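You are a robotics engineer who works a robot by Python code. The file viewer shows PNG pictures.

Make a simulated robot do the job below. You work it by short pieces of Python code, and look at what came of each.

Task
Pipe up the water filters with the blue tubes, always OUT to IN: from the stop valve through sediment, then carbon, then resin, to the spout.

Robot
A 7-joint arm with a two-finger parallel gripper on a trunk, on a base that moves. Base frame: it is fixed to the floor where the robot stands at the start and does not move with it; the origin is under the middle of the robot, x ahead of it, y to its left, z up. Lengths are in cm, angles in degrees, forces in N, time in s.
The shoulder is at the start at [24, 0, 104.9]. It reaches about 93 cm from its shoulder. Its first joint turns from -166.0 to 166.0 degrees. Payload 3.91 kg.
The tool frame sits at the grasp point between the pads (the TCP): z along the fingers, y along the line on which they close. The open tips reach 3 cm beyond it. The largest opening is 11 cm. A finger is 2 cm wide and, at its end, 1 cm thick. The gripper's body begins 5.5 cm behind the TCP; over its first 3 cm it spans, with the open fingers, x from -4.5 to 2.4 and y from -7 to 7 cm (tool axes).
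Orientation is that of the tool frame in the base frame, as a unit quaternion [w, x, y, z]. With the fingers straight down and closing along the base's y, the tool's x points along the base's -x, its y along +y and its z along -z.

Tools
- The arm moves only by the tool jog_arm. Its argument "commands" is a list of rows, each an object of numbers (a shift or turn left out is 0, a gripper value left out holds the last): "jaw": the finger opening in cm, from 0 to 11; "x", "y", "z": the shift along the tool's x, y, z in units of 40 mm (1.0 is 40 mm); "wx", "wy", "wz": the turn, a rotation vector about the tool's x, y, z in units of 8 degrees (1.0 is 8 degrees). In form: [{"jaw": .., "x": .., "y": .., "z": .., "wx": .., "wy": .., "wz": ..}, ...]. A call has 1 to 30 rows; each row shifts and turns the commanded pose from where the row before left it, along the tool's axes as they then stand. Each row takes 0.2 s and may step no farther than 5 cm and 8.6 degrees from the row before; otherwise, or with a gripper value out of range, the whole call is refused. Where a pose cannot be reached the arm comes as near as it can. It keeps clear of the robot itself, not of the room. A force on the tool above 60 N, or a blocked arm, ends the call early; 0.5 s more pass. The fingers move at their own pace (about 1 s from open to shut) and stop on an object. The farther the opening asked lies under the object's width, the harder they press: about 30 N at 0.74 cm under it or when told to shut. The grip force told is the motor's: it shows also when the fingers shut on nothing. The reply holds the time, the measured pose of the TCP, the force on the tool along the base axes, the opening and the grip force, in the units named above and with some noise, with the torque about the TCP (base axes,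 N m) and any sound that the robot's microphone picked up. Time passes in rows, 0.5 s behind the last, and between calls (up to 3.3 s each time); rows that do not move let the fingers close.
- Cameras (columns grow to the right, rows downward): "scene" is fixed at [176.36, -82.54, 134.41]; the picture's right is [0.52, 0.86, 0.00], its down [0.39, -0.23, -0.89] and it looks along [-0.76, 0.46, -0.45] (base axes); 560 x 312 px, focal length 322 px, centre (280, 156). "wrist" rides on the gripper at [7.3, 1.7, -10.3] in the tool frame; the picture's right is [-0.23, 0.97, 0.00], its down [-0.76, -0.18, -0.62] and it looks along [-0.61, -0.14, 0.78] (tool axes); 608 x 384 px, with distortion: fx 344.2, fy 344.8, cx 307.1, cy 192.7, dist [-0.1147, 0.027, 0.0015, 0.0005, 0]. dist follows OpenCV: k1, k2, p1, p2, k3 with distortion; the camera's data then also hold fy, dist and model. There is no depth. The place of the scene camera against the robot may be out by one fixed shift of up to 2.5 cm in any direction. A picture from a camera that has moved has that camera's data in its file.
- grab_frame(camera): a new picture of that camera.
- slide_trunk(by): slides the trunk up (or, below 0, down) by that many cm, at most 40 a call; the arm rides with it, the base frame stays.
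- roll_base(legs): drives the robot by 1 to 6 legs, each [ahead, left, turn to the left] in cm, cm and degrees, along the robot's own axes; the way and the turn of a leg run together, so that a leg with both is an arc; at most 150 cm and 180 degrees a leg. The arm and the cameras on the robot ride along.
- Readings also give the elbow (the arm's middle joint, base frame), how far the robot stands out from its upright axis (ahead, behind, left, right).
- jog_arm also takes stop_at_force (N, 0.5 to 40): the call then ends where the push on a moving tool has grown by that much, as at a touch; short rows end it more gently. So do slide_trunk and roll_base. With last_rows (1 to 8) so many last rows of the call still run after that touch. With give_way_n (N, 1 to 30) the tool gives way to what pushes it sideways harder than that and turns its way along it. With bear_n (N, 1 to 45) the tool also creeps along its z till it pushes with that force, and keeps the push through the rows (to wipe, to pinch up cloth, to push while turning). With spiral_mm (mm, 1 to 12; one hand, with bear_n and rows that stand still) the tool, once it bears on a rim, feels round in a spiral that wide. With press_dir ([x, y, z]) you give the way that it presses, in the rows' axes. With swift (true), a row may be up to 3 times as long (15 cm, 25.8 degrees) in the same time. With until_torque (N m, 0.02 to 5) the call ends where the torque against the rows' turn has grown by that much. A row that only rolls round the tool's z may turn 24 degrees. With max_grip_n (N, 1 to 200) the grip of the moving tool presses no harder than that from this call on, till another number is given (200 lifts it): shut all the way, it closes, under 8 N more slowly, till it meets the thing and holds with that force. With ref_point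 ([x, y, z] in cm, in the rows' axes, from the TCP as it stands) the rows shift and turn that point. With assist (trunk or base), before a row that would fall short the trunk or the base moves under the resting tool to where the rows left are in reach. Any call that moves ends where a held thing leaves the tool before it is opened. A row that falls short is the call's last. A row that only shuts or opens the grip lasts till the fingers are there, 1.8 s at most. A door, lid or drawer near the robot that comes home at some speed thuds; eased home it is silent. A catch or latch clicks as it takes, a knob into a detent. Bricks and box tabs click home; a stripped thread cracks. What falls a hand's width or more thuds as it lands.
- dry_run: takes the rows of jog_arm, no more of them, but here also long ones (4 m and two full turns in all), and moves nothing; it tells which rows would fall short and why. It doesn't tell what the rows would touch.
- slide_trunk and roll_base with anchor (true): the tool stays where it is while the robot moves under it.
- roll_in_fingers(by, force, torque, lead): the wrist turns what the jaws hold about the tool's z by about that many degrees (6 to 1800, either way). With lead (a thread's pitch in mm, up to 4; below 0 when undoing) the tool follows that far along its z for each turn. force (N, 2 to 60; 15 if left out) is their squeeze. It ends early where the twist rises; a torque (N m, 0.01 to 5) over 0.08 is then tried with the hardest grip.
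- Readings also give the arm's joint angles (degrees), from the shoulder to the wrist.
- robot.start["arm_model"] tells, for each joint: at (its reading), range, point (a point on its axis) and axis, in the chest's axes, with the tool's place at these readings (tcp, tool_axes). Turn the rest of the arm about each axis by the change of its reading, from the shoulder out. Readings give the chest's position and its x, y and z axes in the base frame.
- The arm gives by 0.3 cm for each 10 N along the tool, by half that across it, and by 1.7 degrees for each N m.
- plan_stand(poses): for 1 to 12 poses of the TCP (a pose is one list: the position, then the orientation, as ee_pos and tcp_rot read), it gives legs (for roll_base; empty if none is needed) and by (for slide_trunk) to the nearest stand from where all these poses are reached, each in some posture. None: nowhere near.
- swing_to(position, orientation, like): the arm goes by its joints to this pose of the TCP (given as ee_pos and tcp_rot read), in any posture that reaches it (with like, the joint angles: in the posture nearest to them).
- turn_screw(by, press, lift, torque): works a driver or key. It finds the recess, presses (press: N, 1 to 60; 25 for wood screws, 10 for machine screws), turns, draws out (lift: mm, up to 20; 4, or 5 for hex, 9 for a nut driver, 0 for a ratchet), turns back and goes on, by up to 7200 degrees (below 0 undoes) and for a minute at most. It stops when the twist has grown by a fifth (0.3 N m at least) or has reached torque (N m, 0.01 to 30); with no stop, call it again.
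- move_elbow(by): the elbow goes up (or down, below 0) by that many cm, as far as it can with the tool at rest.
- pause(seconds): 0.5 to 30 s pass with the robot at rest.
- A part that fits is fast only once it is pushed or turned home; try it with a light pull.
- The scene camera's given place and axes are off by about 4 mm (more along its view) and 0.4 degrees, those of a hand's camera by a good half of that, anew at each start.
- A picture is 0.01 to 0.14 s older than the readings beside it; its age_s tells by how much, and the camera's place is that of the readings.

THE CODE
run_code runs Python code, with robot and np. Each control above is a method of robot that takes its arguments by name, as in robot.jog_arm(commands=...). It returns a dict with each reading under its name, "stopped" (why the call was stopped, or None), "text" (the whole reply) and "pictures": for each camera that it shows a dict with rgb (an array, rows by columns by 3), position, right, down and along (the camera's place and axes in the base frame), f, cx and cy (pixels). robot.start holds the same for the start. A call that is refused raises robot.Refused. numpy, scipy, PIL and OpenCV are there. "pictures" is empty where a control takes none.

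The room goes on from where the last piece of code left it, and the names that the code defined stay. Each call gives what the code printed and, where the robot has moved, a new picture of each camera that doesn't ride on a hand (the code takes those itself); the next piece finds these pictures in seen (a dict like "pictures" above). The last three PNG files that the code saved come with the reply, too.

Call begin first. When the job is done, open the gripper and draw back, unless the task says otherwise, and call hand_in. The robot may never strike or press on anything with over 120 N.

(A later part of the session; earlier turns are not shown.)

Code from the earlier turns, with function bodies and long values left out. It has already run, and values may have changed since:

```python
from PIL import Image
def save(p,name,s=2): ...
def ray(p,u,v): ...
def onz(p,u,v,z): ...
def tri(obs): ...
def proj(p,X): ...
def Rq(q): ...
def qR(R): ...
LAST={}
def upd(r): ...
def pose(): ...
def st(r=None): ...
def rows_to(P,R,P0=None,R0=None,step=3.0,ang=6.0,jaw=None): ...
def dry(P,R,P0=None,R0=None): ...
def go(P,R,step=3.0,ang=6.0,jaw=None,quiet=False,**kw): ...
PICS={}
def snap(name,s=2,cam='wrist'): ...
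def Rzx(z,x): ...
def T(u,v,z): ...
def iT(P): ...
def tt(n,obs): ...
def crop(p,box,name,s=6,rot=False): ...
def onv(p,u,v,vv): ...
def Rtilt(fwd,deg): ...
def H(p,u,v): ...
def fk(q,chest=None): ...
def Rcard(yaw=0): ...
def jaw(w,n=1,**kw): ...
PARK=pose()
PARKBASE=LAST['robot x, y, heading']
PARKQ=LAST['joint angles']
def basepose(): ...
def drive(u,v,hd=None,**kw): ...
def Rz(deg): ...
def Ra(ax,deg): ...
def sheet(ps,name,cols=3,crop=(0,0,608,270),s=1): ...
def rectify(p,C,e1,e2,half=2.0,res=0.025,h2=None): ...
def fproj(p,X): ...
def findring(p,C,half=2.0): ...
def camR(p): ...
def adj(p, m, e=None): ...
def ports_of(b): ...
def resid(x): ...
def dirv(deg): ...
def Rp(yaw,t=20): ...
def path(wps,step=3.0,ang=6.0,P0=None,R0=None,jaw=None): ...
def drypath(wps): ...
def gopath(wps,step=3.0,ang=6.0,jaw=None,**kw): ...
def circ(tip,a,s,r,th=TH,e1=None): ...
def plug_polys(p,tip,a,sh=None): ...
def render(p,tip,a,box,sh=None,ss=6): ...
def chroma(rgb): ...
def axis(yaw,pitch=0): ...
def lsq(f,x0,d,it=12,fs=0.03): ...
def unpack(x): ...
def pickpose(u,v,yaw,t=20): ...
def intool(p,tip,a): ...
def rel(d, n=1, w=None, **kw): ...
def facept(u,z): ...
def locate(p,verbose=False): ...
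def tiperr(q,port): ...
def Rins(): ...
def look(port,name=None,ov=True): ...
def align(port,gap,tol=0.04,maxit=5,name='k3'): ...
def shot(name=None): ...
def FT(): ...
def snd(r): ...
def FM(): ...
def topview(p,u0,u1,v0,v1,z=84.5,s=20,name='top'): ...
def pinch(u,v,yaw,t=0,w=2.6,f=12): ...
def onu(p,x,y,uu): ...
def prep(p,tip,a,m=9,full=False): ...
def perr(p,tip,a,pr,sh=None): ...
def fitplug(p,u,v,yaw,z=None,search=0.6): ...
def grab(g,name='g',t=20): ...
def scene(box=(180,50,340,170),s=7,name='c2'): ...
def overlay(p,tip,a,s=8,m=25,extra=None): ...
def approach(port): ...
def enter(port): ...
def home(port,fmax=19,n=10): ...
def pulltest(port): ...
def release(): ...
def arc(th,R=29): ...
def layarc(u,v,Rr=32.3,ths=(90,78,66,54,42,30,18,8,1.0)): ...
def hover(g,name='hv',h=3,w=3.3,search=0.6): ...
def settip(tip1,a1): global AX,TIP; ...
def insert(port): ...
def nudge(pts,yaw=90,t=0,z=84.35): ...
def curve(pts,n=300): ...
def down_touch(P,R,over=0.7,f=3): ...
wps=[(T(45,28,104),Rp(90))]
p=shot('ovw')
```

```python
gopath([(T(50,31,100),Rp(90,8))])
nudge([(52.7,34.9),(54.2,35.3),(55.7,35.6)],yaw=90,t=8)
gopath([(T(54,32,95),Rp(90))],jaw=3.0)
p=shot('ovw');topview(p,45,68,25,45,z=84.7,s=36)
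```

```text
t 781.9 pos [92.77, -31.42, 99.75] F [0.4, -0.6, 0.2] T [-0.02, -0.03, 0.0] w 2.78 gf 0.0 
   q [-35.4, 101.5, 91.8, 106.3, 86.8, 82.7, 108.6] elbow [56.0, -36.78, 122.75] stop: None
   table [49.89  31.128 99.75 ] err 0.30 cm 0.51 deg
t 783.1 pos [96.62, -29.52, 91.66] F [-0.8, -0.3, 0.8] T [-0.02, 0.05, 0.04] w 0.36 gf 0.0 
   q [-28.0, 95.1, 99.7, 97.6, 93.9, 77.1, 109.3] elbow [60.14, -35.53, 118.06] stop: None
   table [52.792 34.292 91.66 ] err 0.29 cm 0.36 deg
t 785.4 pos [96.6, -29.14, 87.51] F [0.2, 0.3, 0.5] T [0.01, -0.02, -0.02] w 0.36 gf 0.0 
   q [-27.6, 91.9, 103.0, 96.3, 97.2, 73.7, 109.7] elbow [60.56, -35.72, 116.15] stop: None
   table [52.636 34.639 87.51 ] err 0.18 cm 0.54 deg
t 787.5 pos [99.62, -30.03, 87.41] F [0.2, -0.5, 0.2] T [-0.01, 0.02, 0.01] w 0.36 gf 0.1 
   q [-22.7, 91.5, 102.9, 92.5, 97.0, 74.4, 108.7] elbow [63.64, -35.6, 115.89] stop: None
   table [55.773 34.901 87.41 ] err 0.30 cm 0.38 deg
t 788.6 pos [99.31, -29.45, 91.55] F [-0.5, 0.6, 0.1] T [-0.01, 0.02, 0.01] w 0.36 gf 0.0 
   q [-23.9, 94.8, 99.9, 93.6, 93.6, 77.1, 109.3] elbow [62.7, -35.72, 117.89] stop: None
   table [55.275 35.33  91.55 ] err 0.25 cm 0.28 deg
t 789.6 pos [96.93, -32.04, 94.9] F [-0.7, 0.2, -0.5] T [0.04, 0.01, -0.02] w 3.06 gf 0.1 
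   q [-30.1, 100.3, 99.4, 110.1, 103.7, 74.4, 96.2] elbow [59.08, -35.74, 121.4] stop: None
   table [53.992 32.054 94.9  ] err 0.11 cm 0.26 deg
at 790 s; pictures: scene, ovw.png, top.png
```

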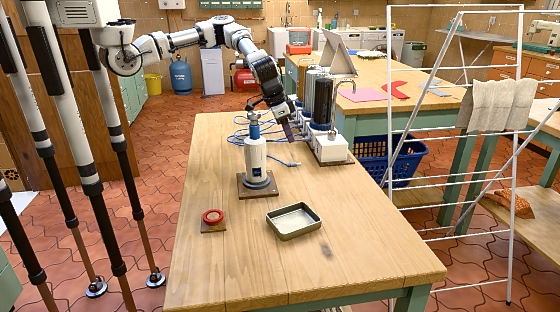

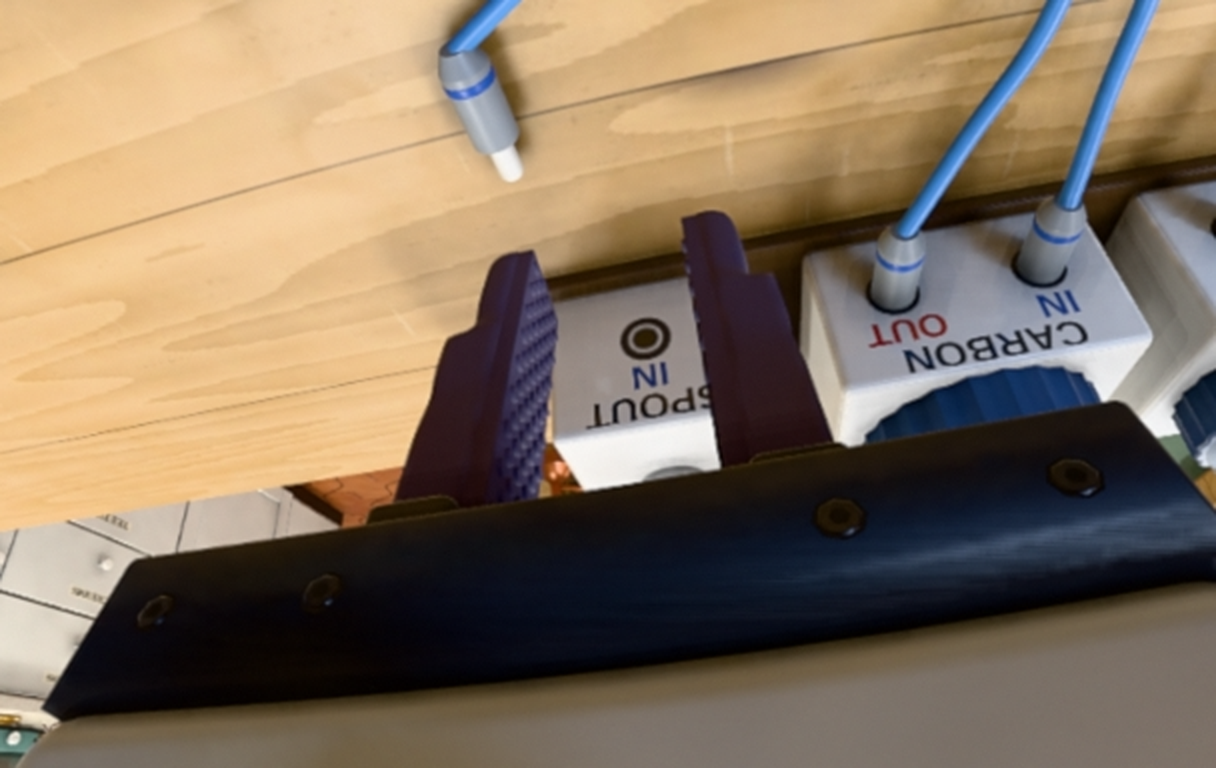

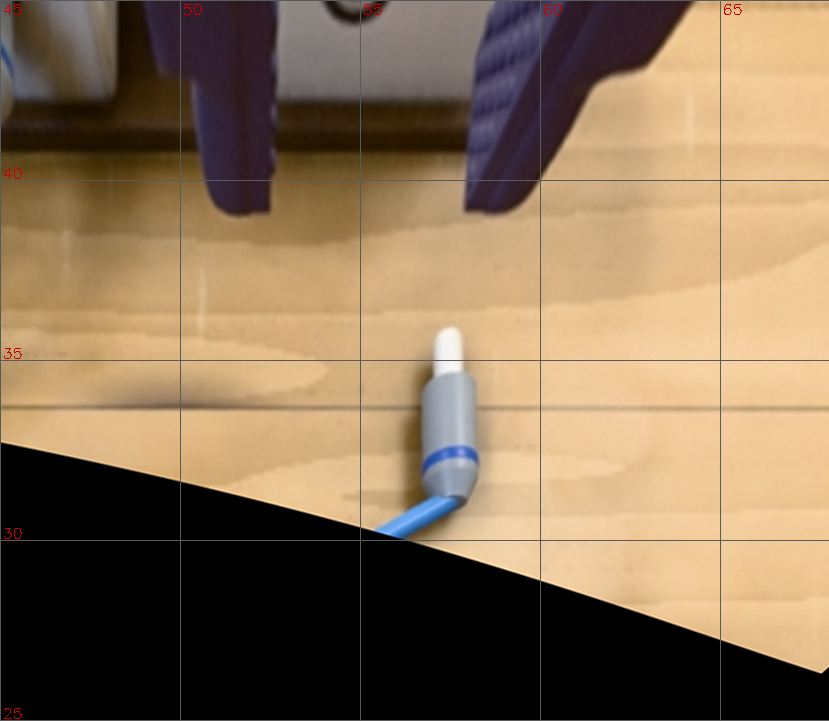

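```python
g=hover((57.4,35.6,91),w=3)
scene((210,60,370,200),5,'sc')
```

```text
t 791.2 pos [100.16, -33.66, 90.09] F [0.6, -0.3, -0.5] T [0.02, -0.03, 0.02] w 3.06 gf 0.0 
   q [-23.3, 96.6, 104.1, 106.4, 108.1, 73.5, 91.5] elbow [62.95, -35.84, 118.9] stop: None
   table [57.59  31.712 90.09 ] err 0.17 cm 0.46 deg
  plug [57.358 35.508 91.427  0.032]
at 792 s; pictures: scene, hv.png, hov.png, sc.png
```

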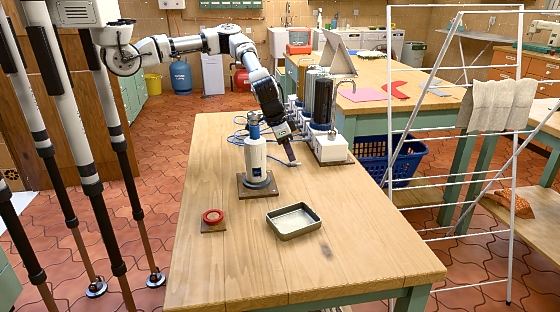

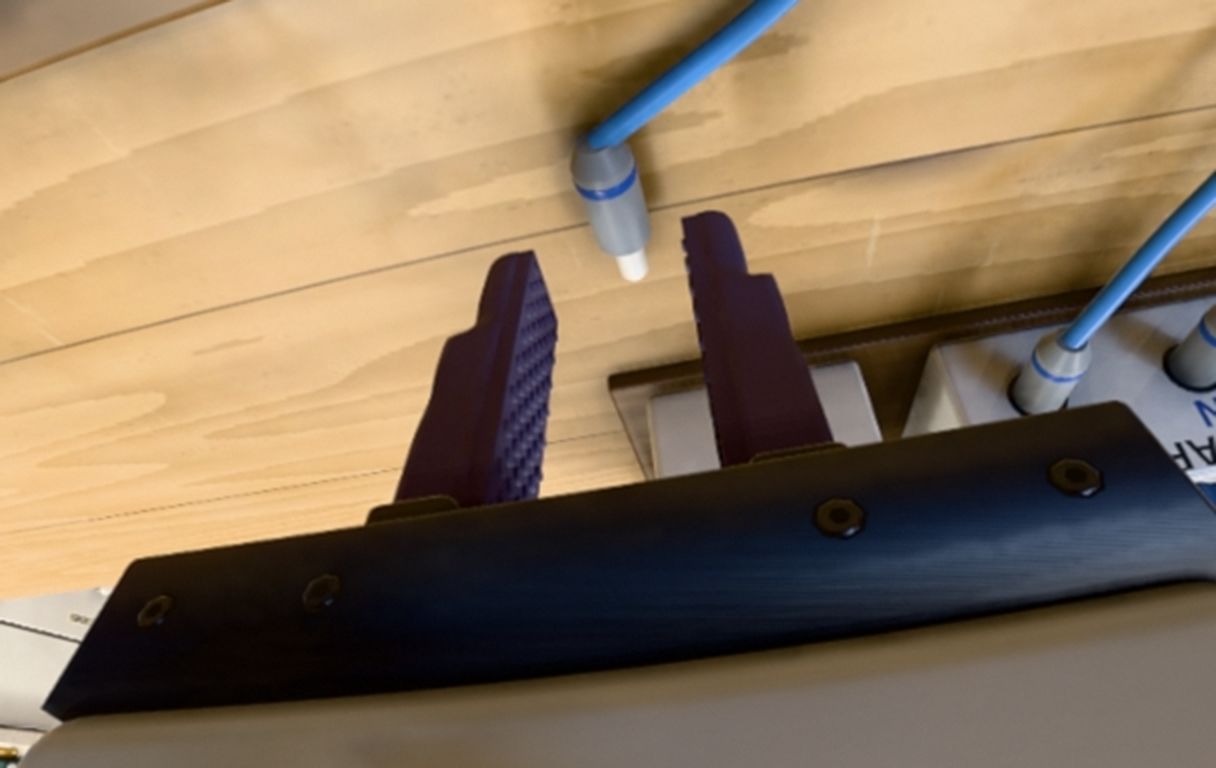

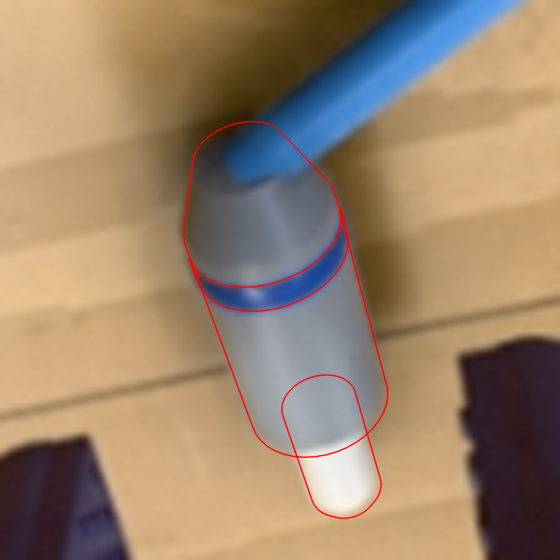

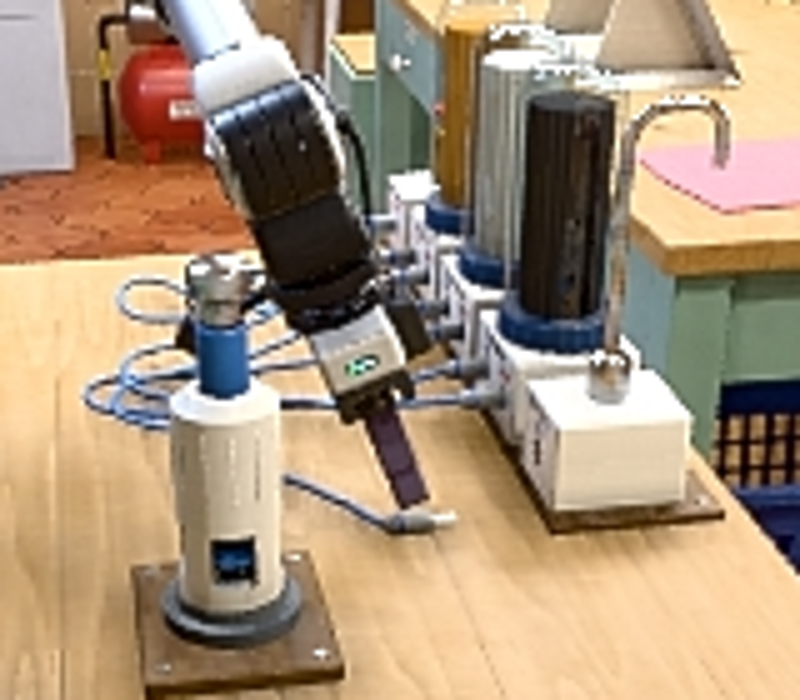

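```python
assert g[3]<0.045
tip1,a1=grab(g,'p'); settip(tip1,a1)
```

```text
t 793.1 pos [99.91, -33.89, 87.75] F [0.1, 0.5, -0.8] T [0.02, 0.0, 0.0] w 3.06 gf 0.1 
   q [-23.3, 94.9, 106.2, 106.7, 111.1, 71.8, 89.5] elbow [63.06, -35.76, 117.69] stop: None
   table [57.44  31.407 87.75 ] err 0.16 cm 0.50 deg
  touch [57.324 31.319 87.19 ] [ 0.072 -0.186  0.   ]
  before closing [-3.068 -0.197  3.703] [-0.938 -0.01   0.345] err 0.030483935528318087 z 87.11507822594416
t 796.9 pos [99.77, -33.93, 87.19] F [-0.3, 0.0, -0.1] T [0.04, -0.04, 0.05] w 1.9 gf 0.1 
   q [-23.2, 94.4, 106.9, 106.5, 111.9, 71.3, 89.3] elbow [63.02, -35.51, 117.08] stop: None
t 797.9 pos [99.78, -33.93, 87.21] F [-0.2, 0.2, 1.6] T [0.04, 0.01, -0.02] w 1.3 gf 29.4 
   q [-23.2, 94.4, 106.9, 106.5, 111.9, 71.3, 89.3] elbow [63.02, -35.51, 117.08] stop: None
  closed [-3.127 -0.343  3.745] [-0.936 -0.069  0.345] err 0.06956722857593703
t 800.5 pos [99.79, -33.78, 91.09] F [-0.6, 0.1, -0.7] T [0.0, 0.02, -0.01] w 1.3 gf 29.4 
   q [-24.1, 97.7, 103.4, 107.7, 107.6, 73.4, 90.7] elbow [62.4, -35.69, 119.56] stop: None
TIP [-3.271 -0.085  3.945] [-0.938  0.     0.346]
at 801 s; pictures: scene, pa.png, pb.png, ov.png
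```

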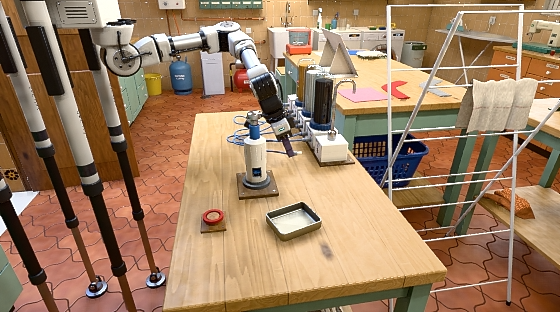

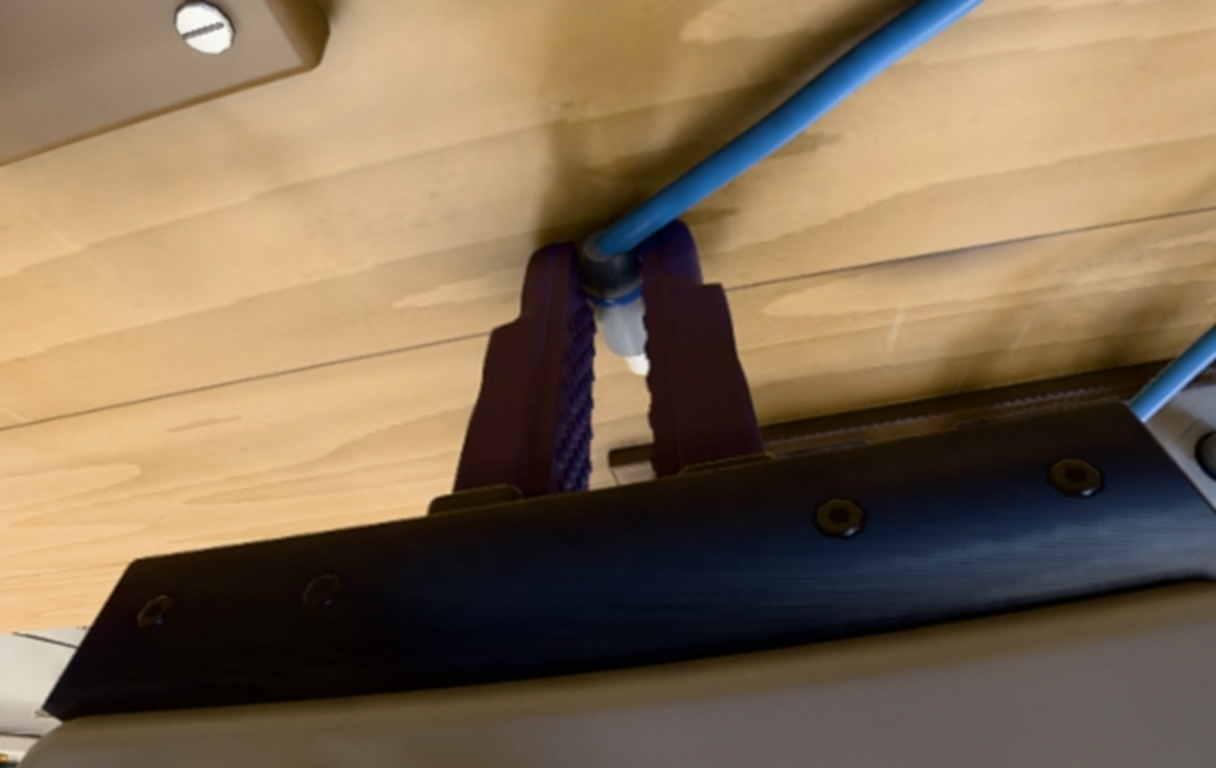

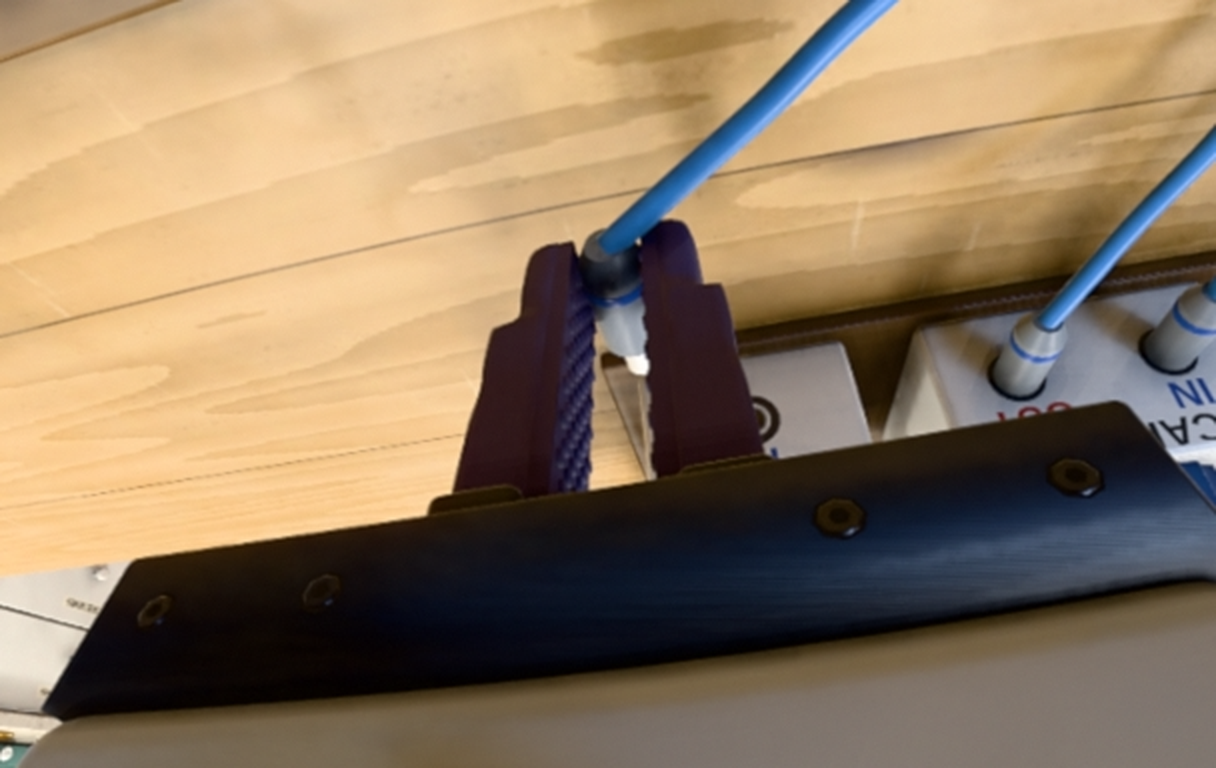

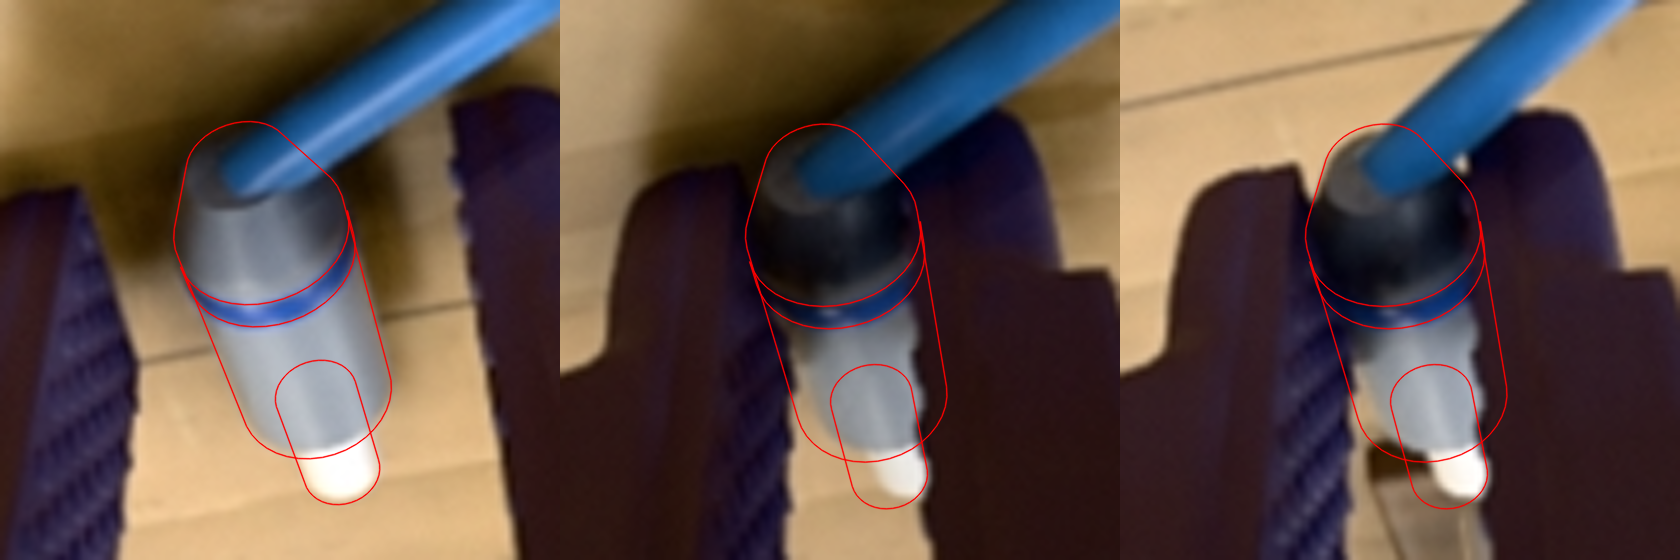

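```python
approach('spout')
```

```text
t 802.2 pos [98.74, -28.6, 89.95] F [-1.3, 0.3, -0.2] T [0.0, -0.02, 0.0] w 1.3 gf 29.9 
   q [-25.9, 96.6, 104.8, 101.3, 107.1, 70.1, 99.2] elbow [61.43, -35.32, 118.62] stop: None
   table [54.436 35.916 89.95 ] err 0.08 cm 0.37 deg
  locate: n 1 shift [ 0.044 -0.037 -0.104 -0.002 -0.002 -0.   ] rms px 0.00
  tip-port (u,v,z) [ 0.031 -1.565  0.001] angles [-0.28   0.105] F [0.0, 0.2, -1.1]
  locate: n 1 shift [-0.095 -0.021 -0.031 -0.001 -0.     0.002] rms px 0.00
  tip-port (u,v,z) [-0.013 -0.456 -0.024] angles [-0.336  0.034] F [0.6, -0.3, 0.0]
at 804 s; pictures: scene, al.png, ov.png
```

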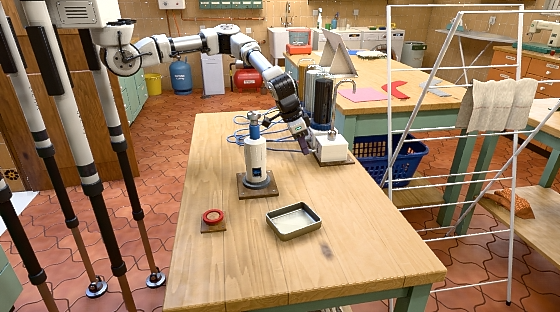

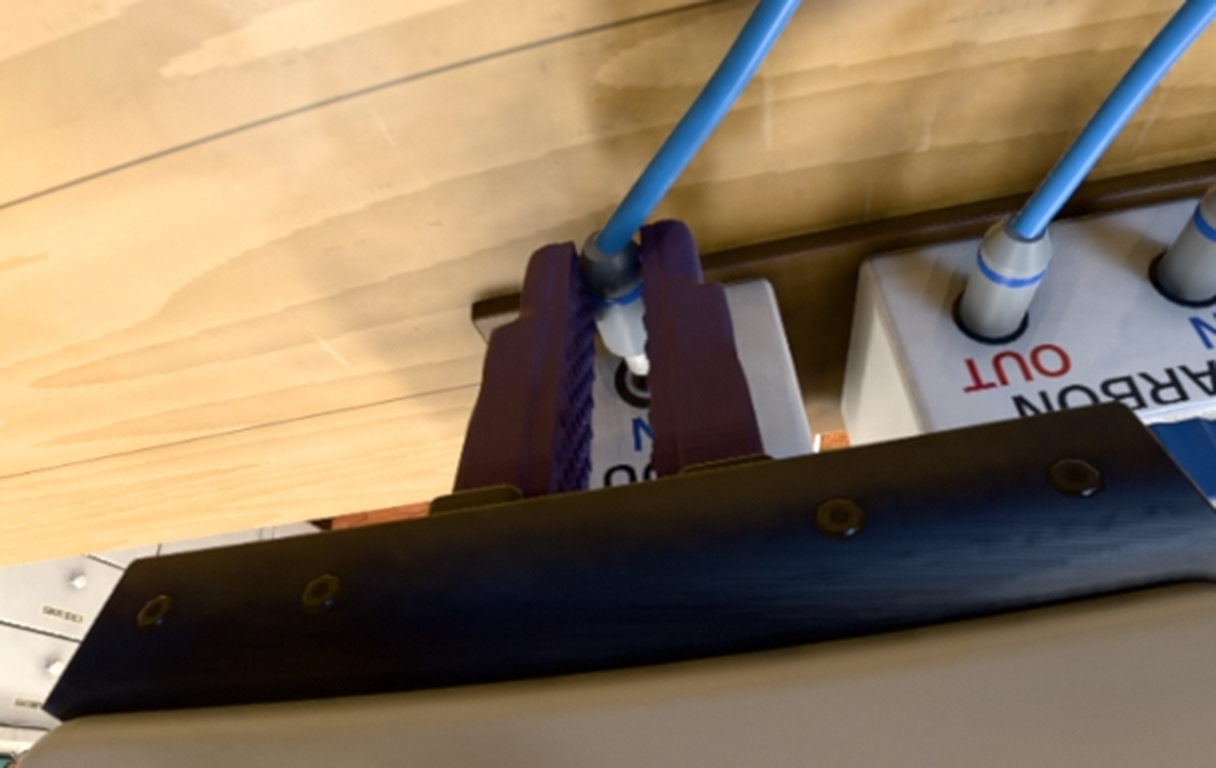

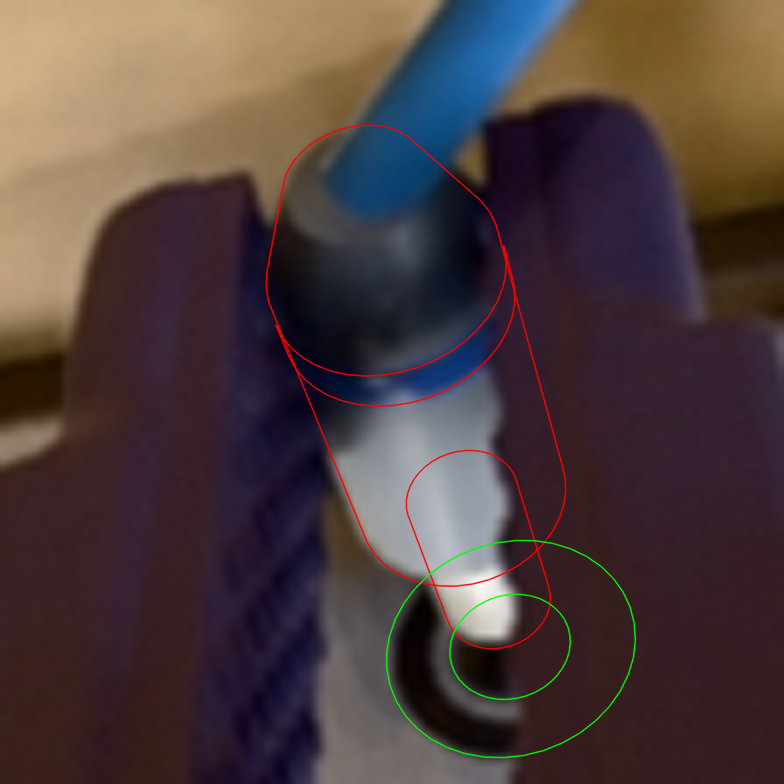

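```python
ok=insert('spout'); print(ok)
```

```text
stop: False [-2.127 -4.472  1.8  ]
  locate: n 3 shift [ 0.087 -0.067  0.057  0.005  0.004  0.005] rms px 0.06
  tip-port (u,v,z) [0.004 0.404 0.118] angles [-0.356 -0.01 ] F [-2.4, -3.1, 1.8]
0 [-1.83  -2.748  1.6  ] [-0.045  0.844  0.065] [] None
1 [-1.653 -7.077  0.9  ] [-0.05   0.946  0.063] [] None
2 [-1.904 -9.748  1.4  ] [-0.034  1.02   0.073] [] None
3 [ -0.663 -11.841   1.5  ] [-0.044  1.112  0.064] [] None
4 [ -0.507 -11.137   0.2  ] [-0.022  1.456  0.074] ['heard: snap'] None
5 [ -2.955 -16.163   1.6  ] [-0.042  1.522  0.069] [] None
snap heard
  unloaded [-0.333 -1.631 -0.2  ]
  pull [-1.264  5.194 -0.8  ] [-0.036  1.489  0.077]
  relaxed [-0.87   0.306  0.3  ]
  locate: n 2 shift [-0.083  0.019 -0.014  0.    -0.003  0.002] rms px 0.02
  tip-port (u,v,z) [-0.028  1.482  0.082] angles [-0.258  0.151] F [0.2, 0.3, 0.7]
HELD
True
at 821 s; pictures: scene, al2.png, ov.png
```

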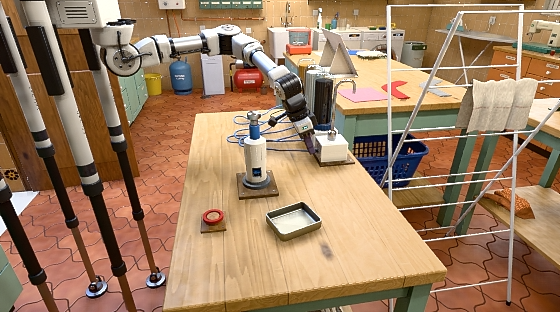

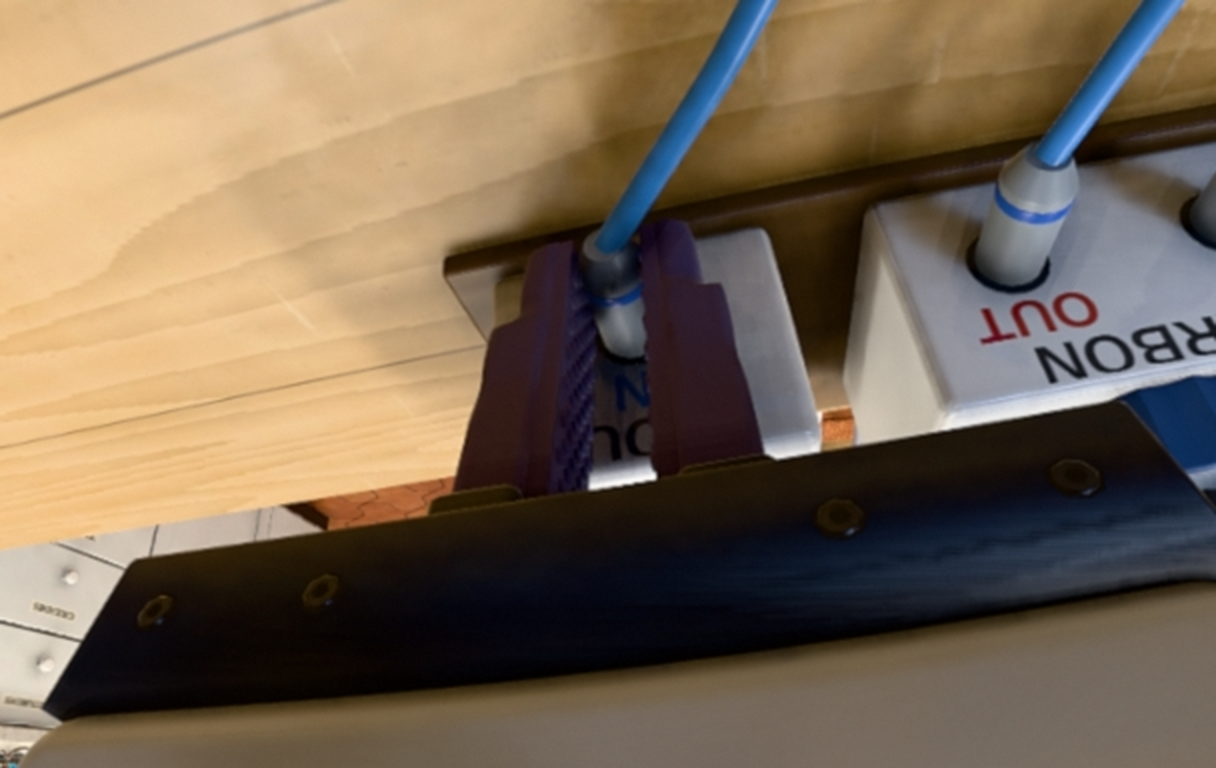

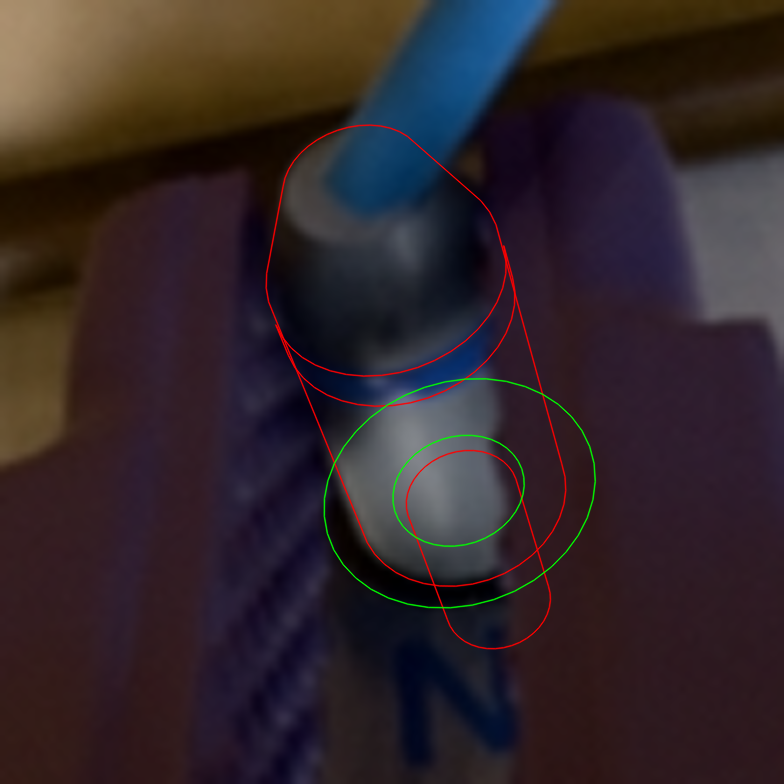

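```python
release()
gopath([(T(45,26,112),Rp(90,10))])
wps=[(T(32,12,118),Rp(90,-5))]
print(drypath(wps))
gopath(wps,jaw=9)
p=shot('ovw');topview(p,0,70,0,45,z=84.4,s=17)
scene((210,80,370,200),6,'sc')
```

```text
t 822.0 pos [99.79, -25.85, 90.06] F [0.2, 0.0, -0.1] T [-0.01, 0.01, -0.01] w 2.78 gf 0.0 
   q [-24.1, 96.0, 104.8, 94.8, 105.6, 69.0, 104.0] elbow [62.59, -35.55, 118.27] stop: None
t 824.7 pos [97.48, -32.17, 104.01] F [-0.1, 0.3, 0.0] T [-0.01, 0.0, -0.02] w 2.78 gf 0.1 
   q [-30.3, 108.6, 91.9, 108.3, 93.2, 78.7, 99.8] elbow [59.21, -37.6, 126.63] stop: None
   table [ 54.552  32.132 104.01 ] err 0.31 cm 0.00 deg
t 826.3 pos [86.42, -34.38, 112.05] F [0.0, 0.1, -0.1] T [-0.02, 0.0, 0.0] w 2.78 gf 0.1 
   q [-47.3, 108.4, 76.2, 114.9, 76.8, 90.8, 109.5] elbow [49.33, -39.55, 128.29] stop: None
   table [ 45.04   26.072 112.05 ] err 0.10 cm 0.14 deg
5 every row is in reach
True
t 828.2 pos [69.13, -42.98, 118.15] F [-0.4, 0.0, -1.1] T [-0.02, 0.01, 0.0] w 9.02 gf 0.1 
   q [-74.6, 108.5, 58.9, 126.3, 51.8, 104.5, 118.3] elbow [35.53, -49.35, 129.4] stop: None
   table [ 32.03   11.801 118.15 ] err 0.25 cm 0.23 deg
at 829 s; pictures: scene, ovw.png, top.png, sc.png
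```

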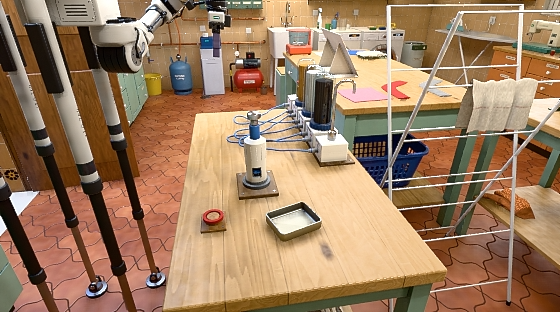

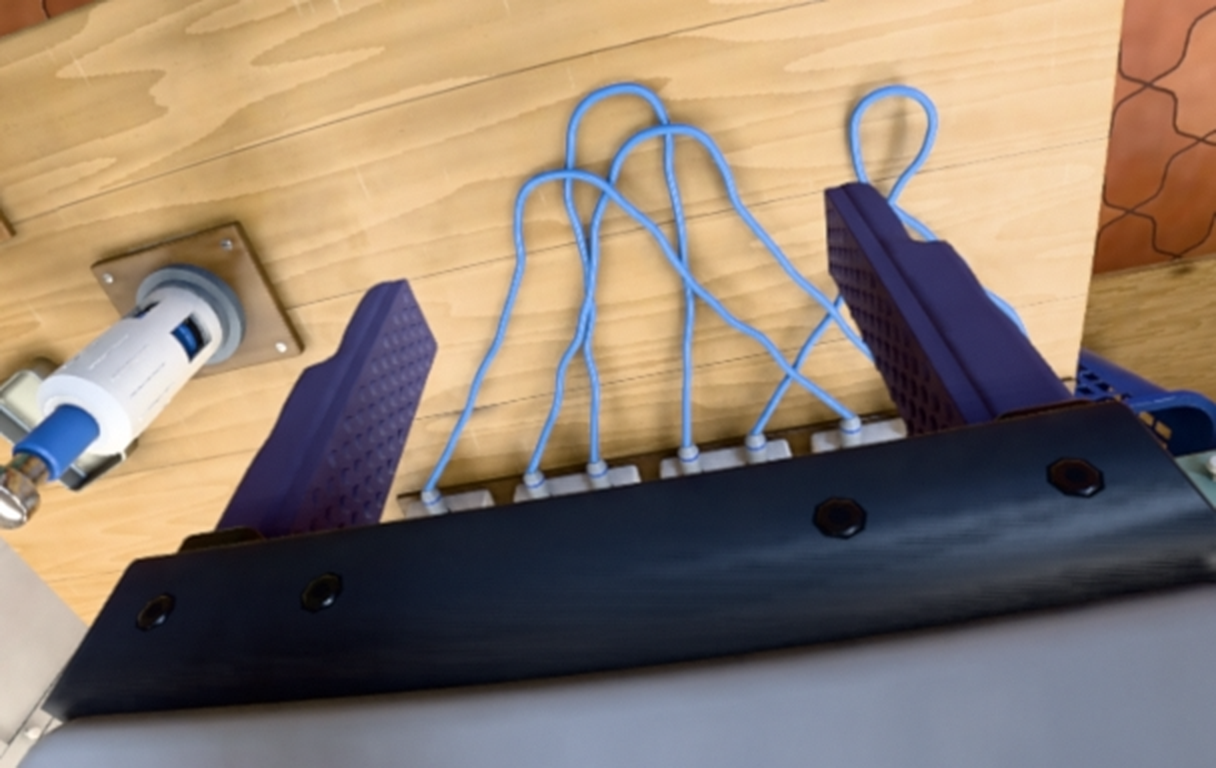

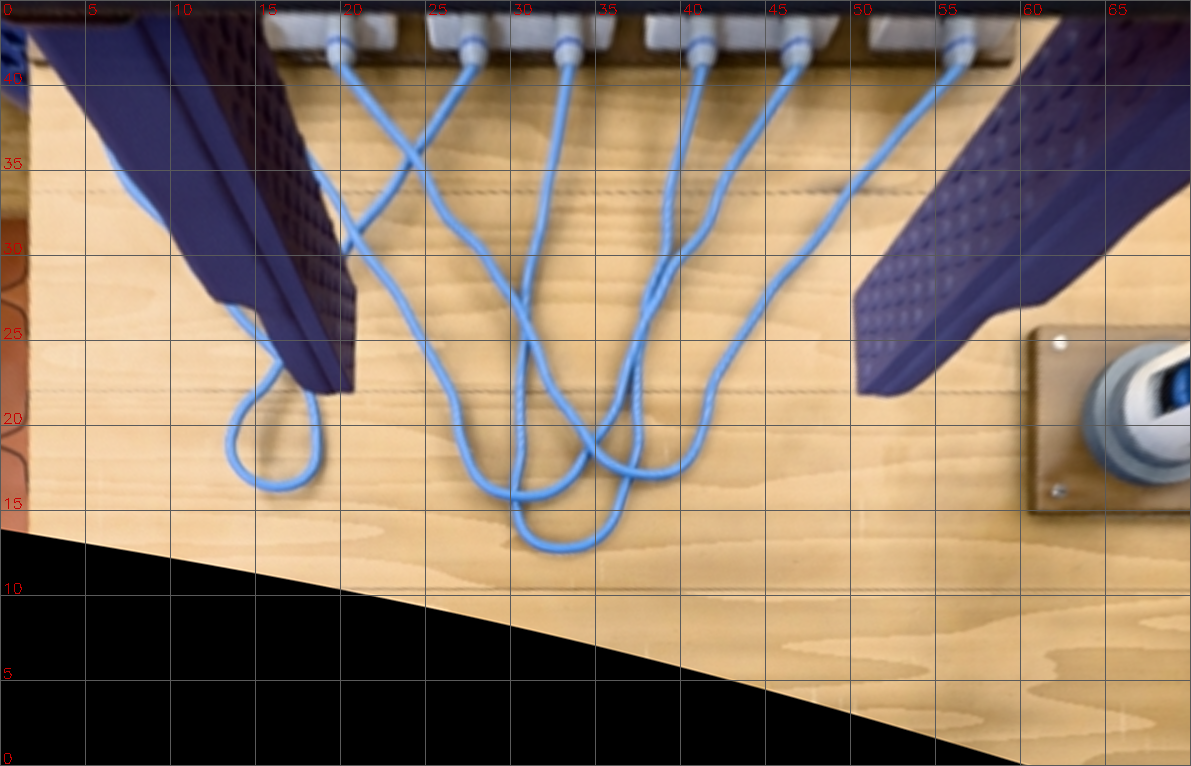

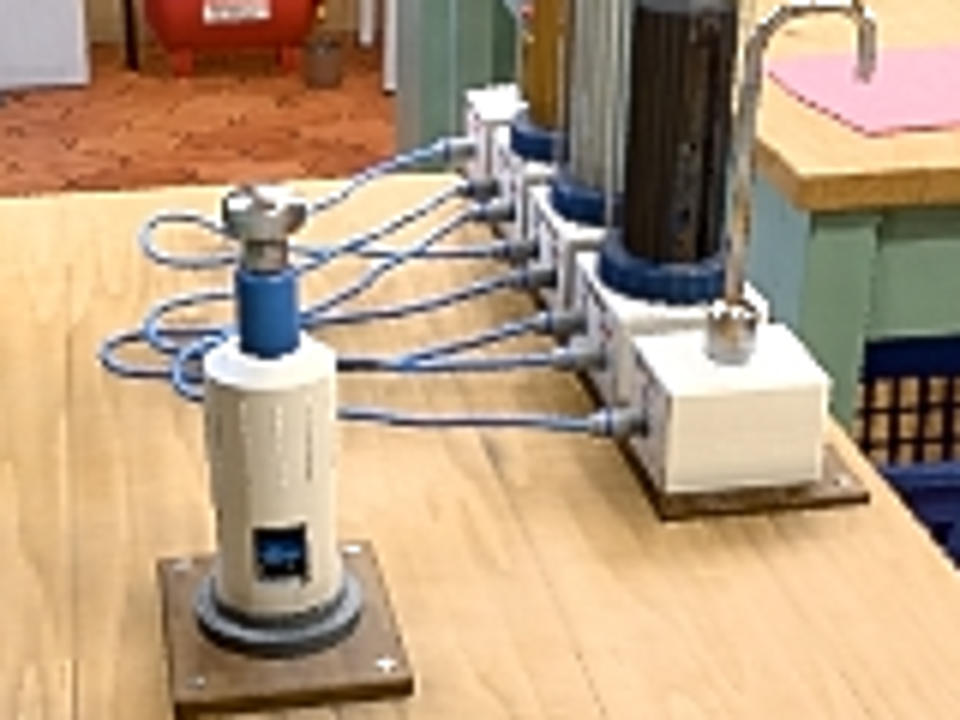

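```python
print(list(PICS.keys()))
import os,glob
print(sorted(glob.glob('*.png')))
im=robot.start['pictures']['scene']['rgb']
Image.fromarray(im[40:220,190:400]).resize((210*5,180*5),Image.BICUBIC).save('start.png')
scene((300,15,420,110),8,'sc')
print(LAST['text'])
```

```text
['a1', 'a2', 'a3', 'a4', 'a5', 'b1', 'b2', 'b3', 'c1', 'c2', 'c3', 'd1', 'd2', 'd3', 'd4', 'e1', 'e2', 'e3', 'e4', 'e5', 'f1', 'f2', 'g1', 'h31', 'i1', 'i2', 'i3', 'i4', 'j1', 'j2', 'j3', 'j4', 'j5', 'k1', 'k2', 'k3', 'k4', 'k5', 'k6', 'k7', 'l1', 'l2', 'l3', 'l4', 'l5', 'm1', 'm2a', 'm2b', 'm3', 'al', 'al2', 'm4', 'm5', 'n1', 'n2', 'n3', 'n4', 'n5', 'o1', 'o2', 'hv', 'pa', 'pb', 'o3', 'o4', 'o5', 'q1', 'q2', 'q3', 'q4', 'q5', 'q6', 'q7', 'r1', 'r2', 'r3', 'r5', 's1', 's2', 's3', 't1', 'w0', 'ovw']
['a1.png', 'a2.png', 'a3.png', 'a4.png', 'a5.png', 'al.png', 'al2.png', 'b1.png', 'b2.png', 'b3.png', 'c1.png', 'c2.png', 'c3.png', 'crop.png', 'd1.png', 'd2.png', 'd3.png', 'd4.png', 'e1.png', 'e2.png', 'e3.png', 'e4.png', 'e5.png', 'f1.png', 'f2.png', 'g1.png', 'h31.png', 'hov.png', 'hv.png', 'i1.png', 'i2.png', 'i3.png', 'i4.png', 'j1.png', 'j2.png', 'j3.png', 'j4.png', 'j5.png', 'k1.png', 'k2.png', 'k3.png', 'k4.png', 'k5.png', 'k6.png', 'k7.png', 'l1.png', 'l2.png', 'l3.png', 'l4.png', 'l5.png', 'm1.png', 'm2a.png', 'm2b.png', 'm3.png', 'm4.png', 'm5.png', 'mos.png', 'n1.png', 'n2.png', 'n3.png', 'n4.png', 'n5.png', 'o1.png', 'o2.png', 'o3.png', 'o4.png', 'o5.png', 'ov.png', 'ovg.png', 'ovw.png', 'pa.png', 'pb.png', 'q1.png', 'q2.png', 'q3.png', 'q4.png', 'q5.png', 'q6.png', 'q7.png', 'r1.png', 'r2.png', 'r3.png', 'r5.png', 'rect.png', 's1.png', 's2.png', 's3.png', 'sc.png', 'scene.png', 'sheet.png', 't1.png', 'top.png', 'w0.png', 'wrist.png']
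clock: 828.7
ee_pos: [69.16, -42.94, 118.12]
tcp_rot: [-0.039, -0.564, 0.824, -0.022]
ft_force: [0.5, -0.1, 0.9]
mean force: [0.13, 0.1, 0.15]
wrist_torque: [-0.03, 0.0, -0.06]
grip_width: 9.02
grip_force: 0.0
joint angles: [-74.4, 108.5, 59.1, 126.2, 51.8, 104.6, 118.3]
elbow: [35.81, -48.9, 129.06]
trunk travel left (down, up): [-67.6, 0.6]
robot x, y, heading: [52.13, -93.78, 68.5]
stands out: [60.8, 34.0, 38.5, 34.0]
chest position: [57.24, -80.88, 116.22]
chest axes: [[0.3634, 0.9316, -0.0001], [-0.9316, 0.3634, 0.0], [0.0001, 0.0001, 1.0]]
at 829 s; pictures: start.png, sc.png
```

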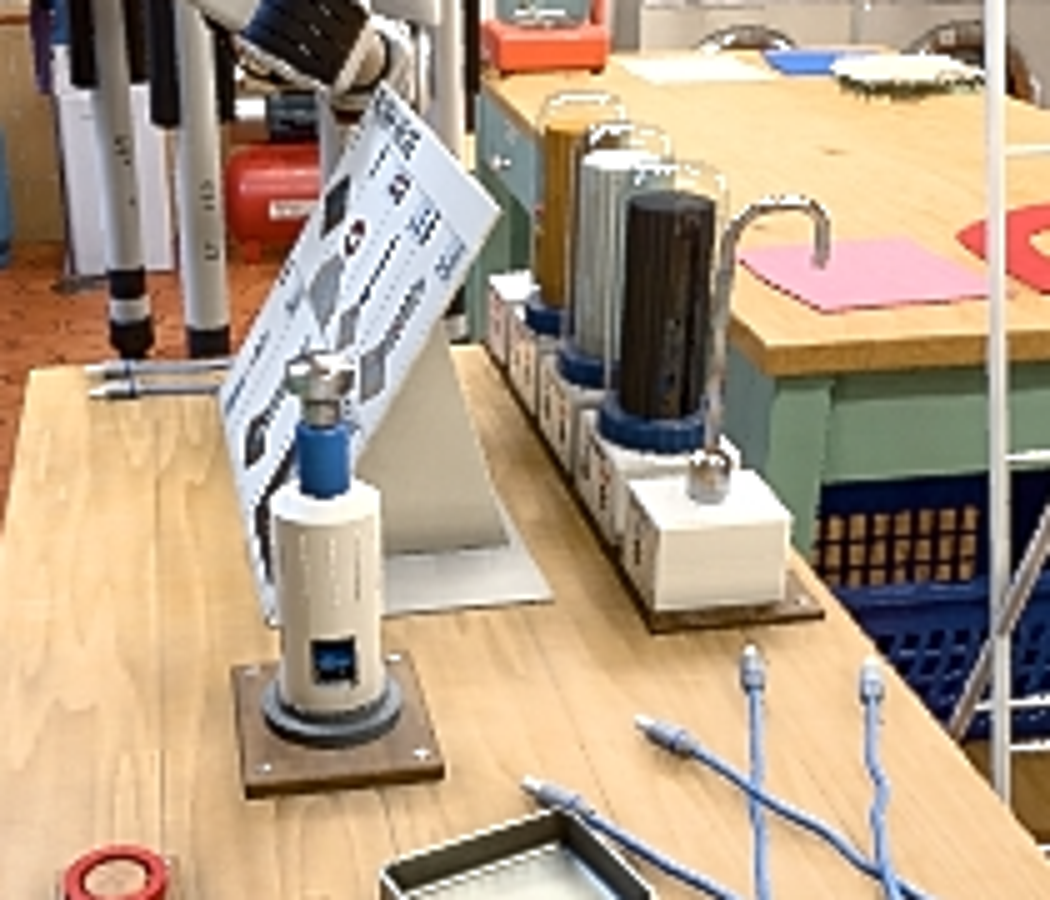

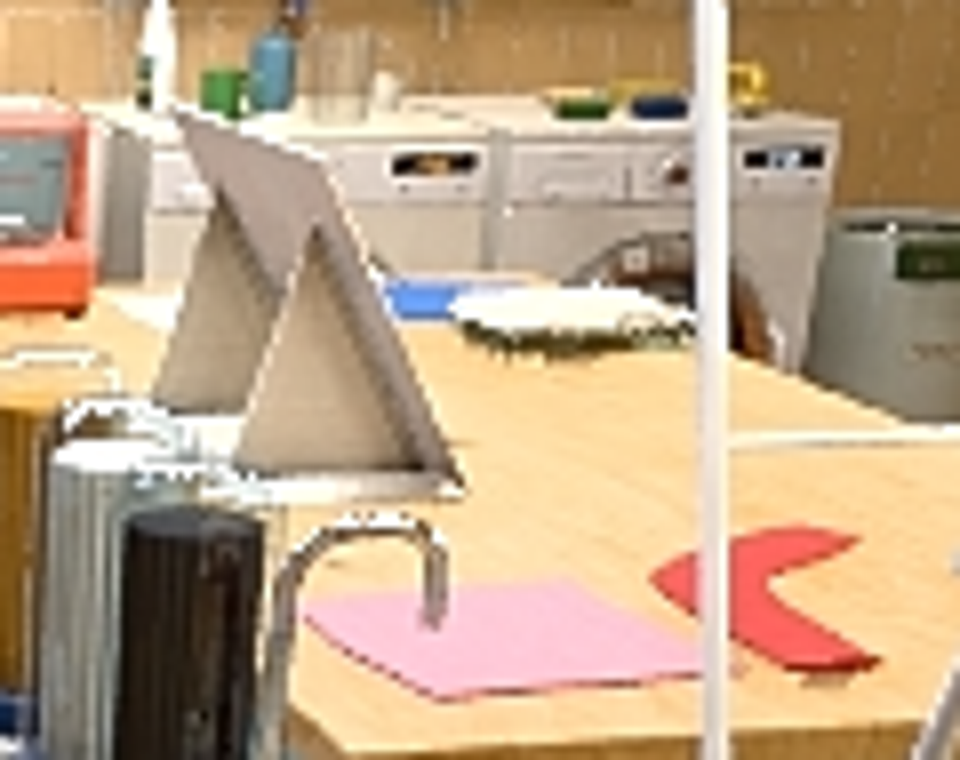

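```python
print(PARK, iT(PARK[0]), PARKBASE, PARKQ)
print(basepose())
R=Rcard(180.4)
wps=[(T(36,6,124),Rp(90,20)),(T(38,6,124),R)]
print(drypath(wps))
```

```text
(array([ -2.4 ,  63.39, 109.91]), array([[ 0.933, -0.311,  0.182],
       [-0.36 , -0.804,  0.472],
       [-0.   , -0.506, -0.862]])) [-73.125  85.106 109.91 ] [-28.06, 11.13, 68.5] [-68.3, 109.6, 52.6, 138.9, 78.9, 91.2, 12.0]
(np.float64(34.550977125639626), np.float64(-41.70816802094677), 89.7)
16 every row is in reach
True
at 829 s; pictures: scene
```

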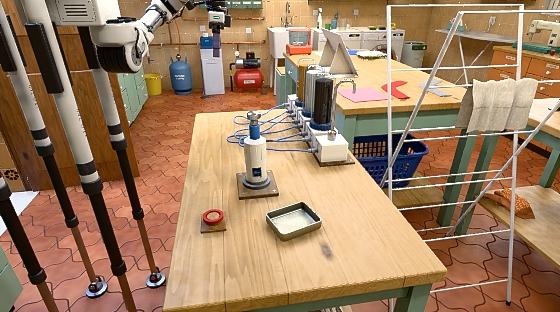

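```python
gopath(wps,jaw=4)
drive(-50,-41)
p=shot('u1')
```

```text
t 833.3 pos [72.61, -50.23, 124.06] F [0.5, 0.1, 0.7] T [-0.01, 0.03, 0.02] w 4.02 gf 0.0 
   q [-80.4, 113.4, 30.7, 143.1, 57.8, 93.9, 11.1] elbow [34.45, -53.98, 133.09] stop: None
   table [ 37.896   6.301 124.06 ] err 0.32 cm 0.54 deg
base [-50.  -41.5  89.9] tcp [-46.678   6.661 124.06 ] stands out [52.2, 34.0, 37.5, 34.0]
at 841 s; pictures: scene, u1.png
```

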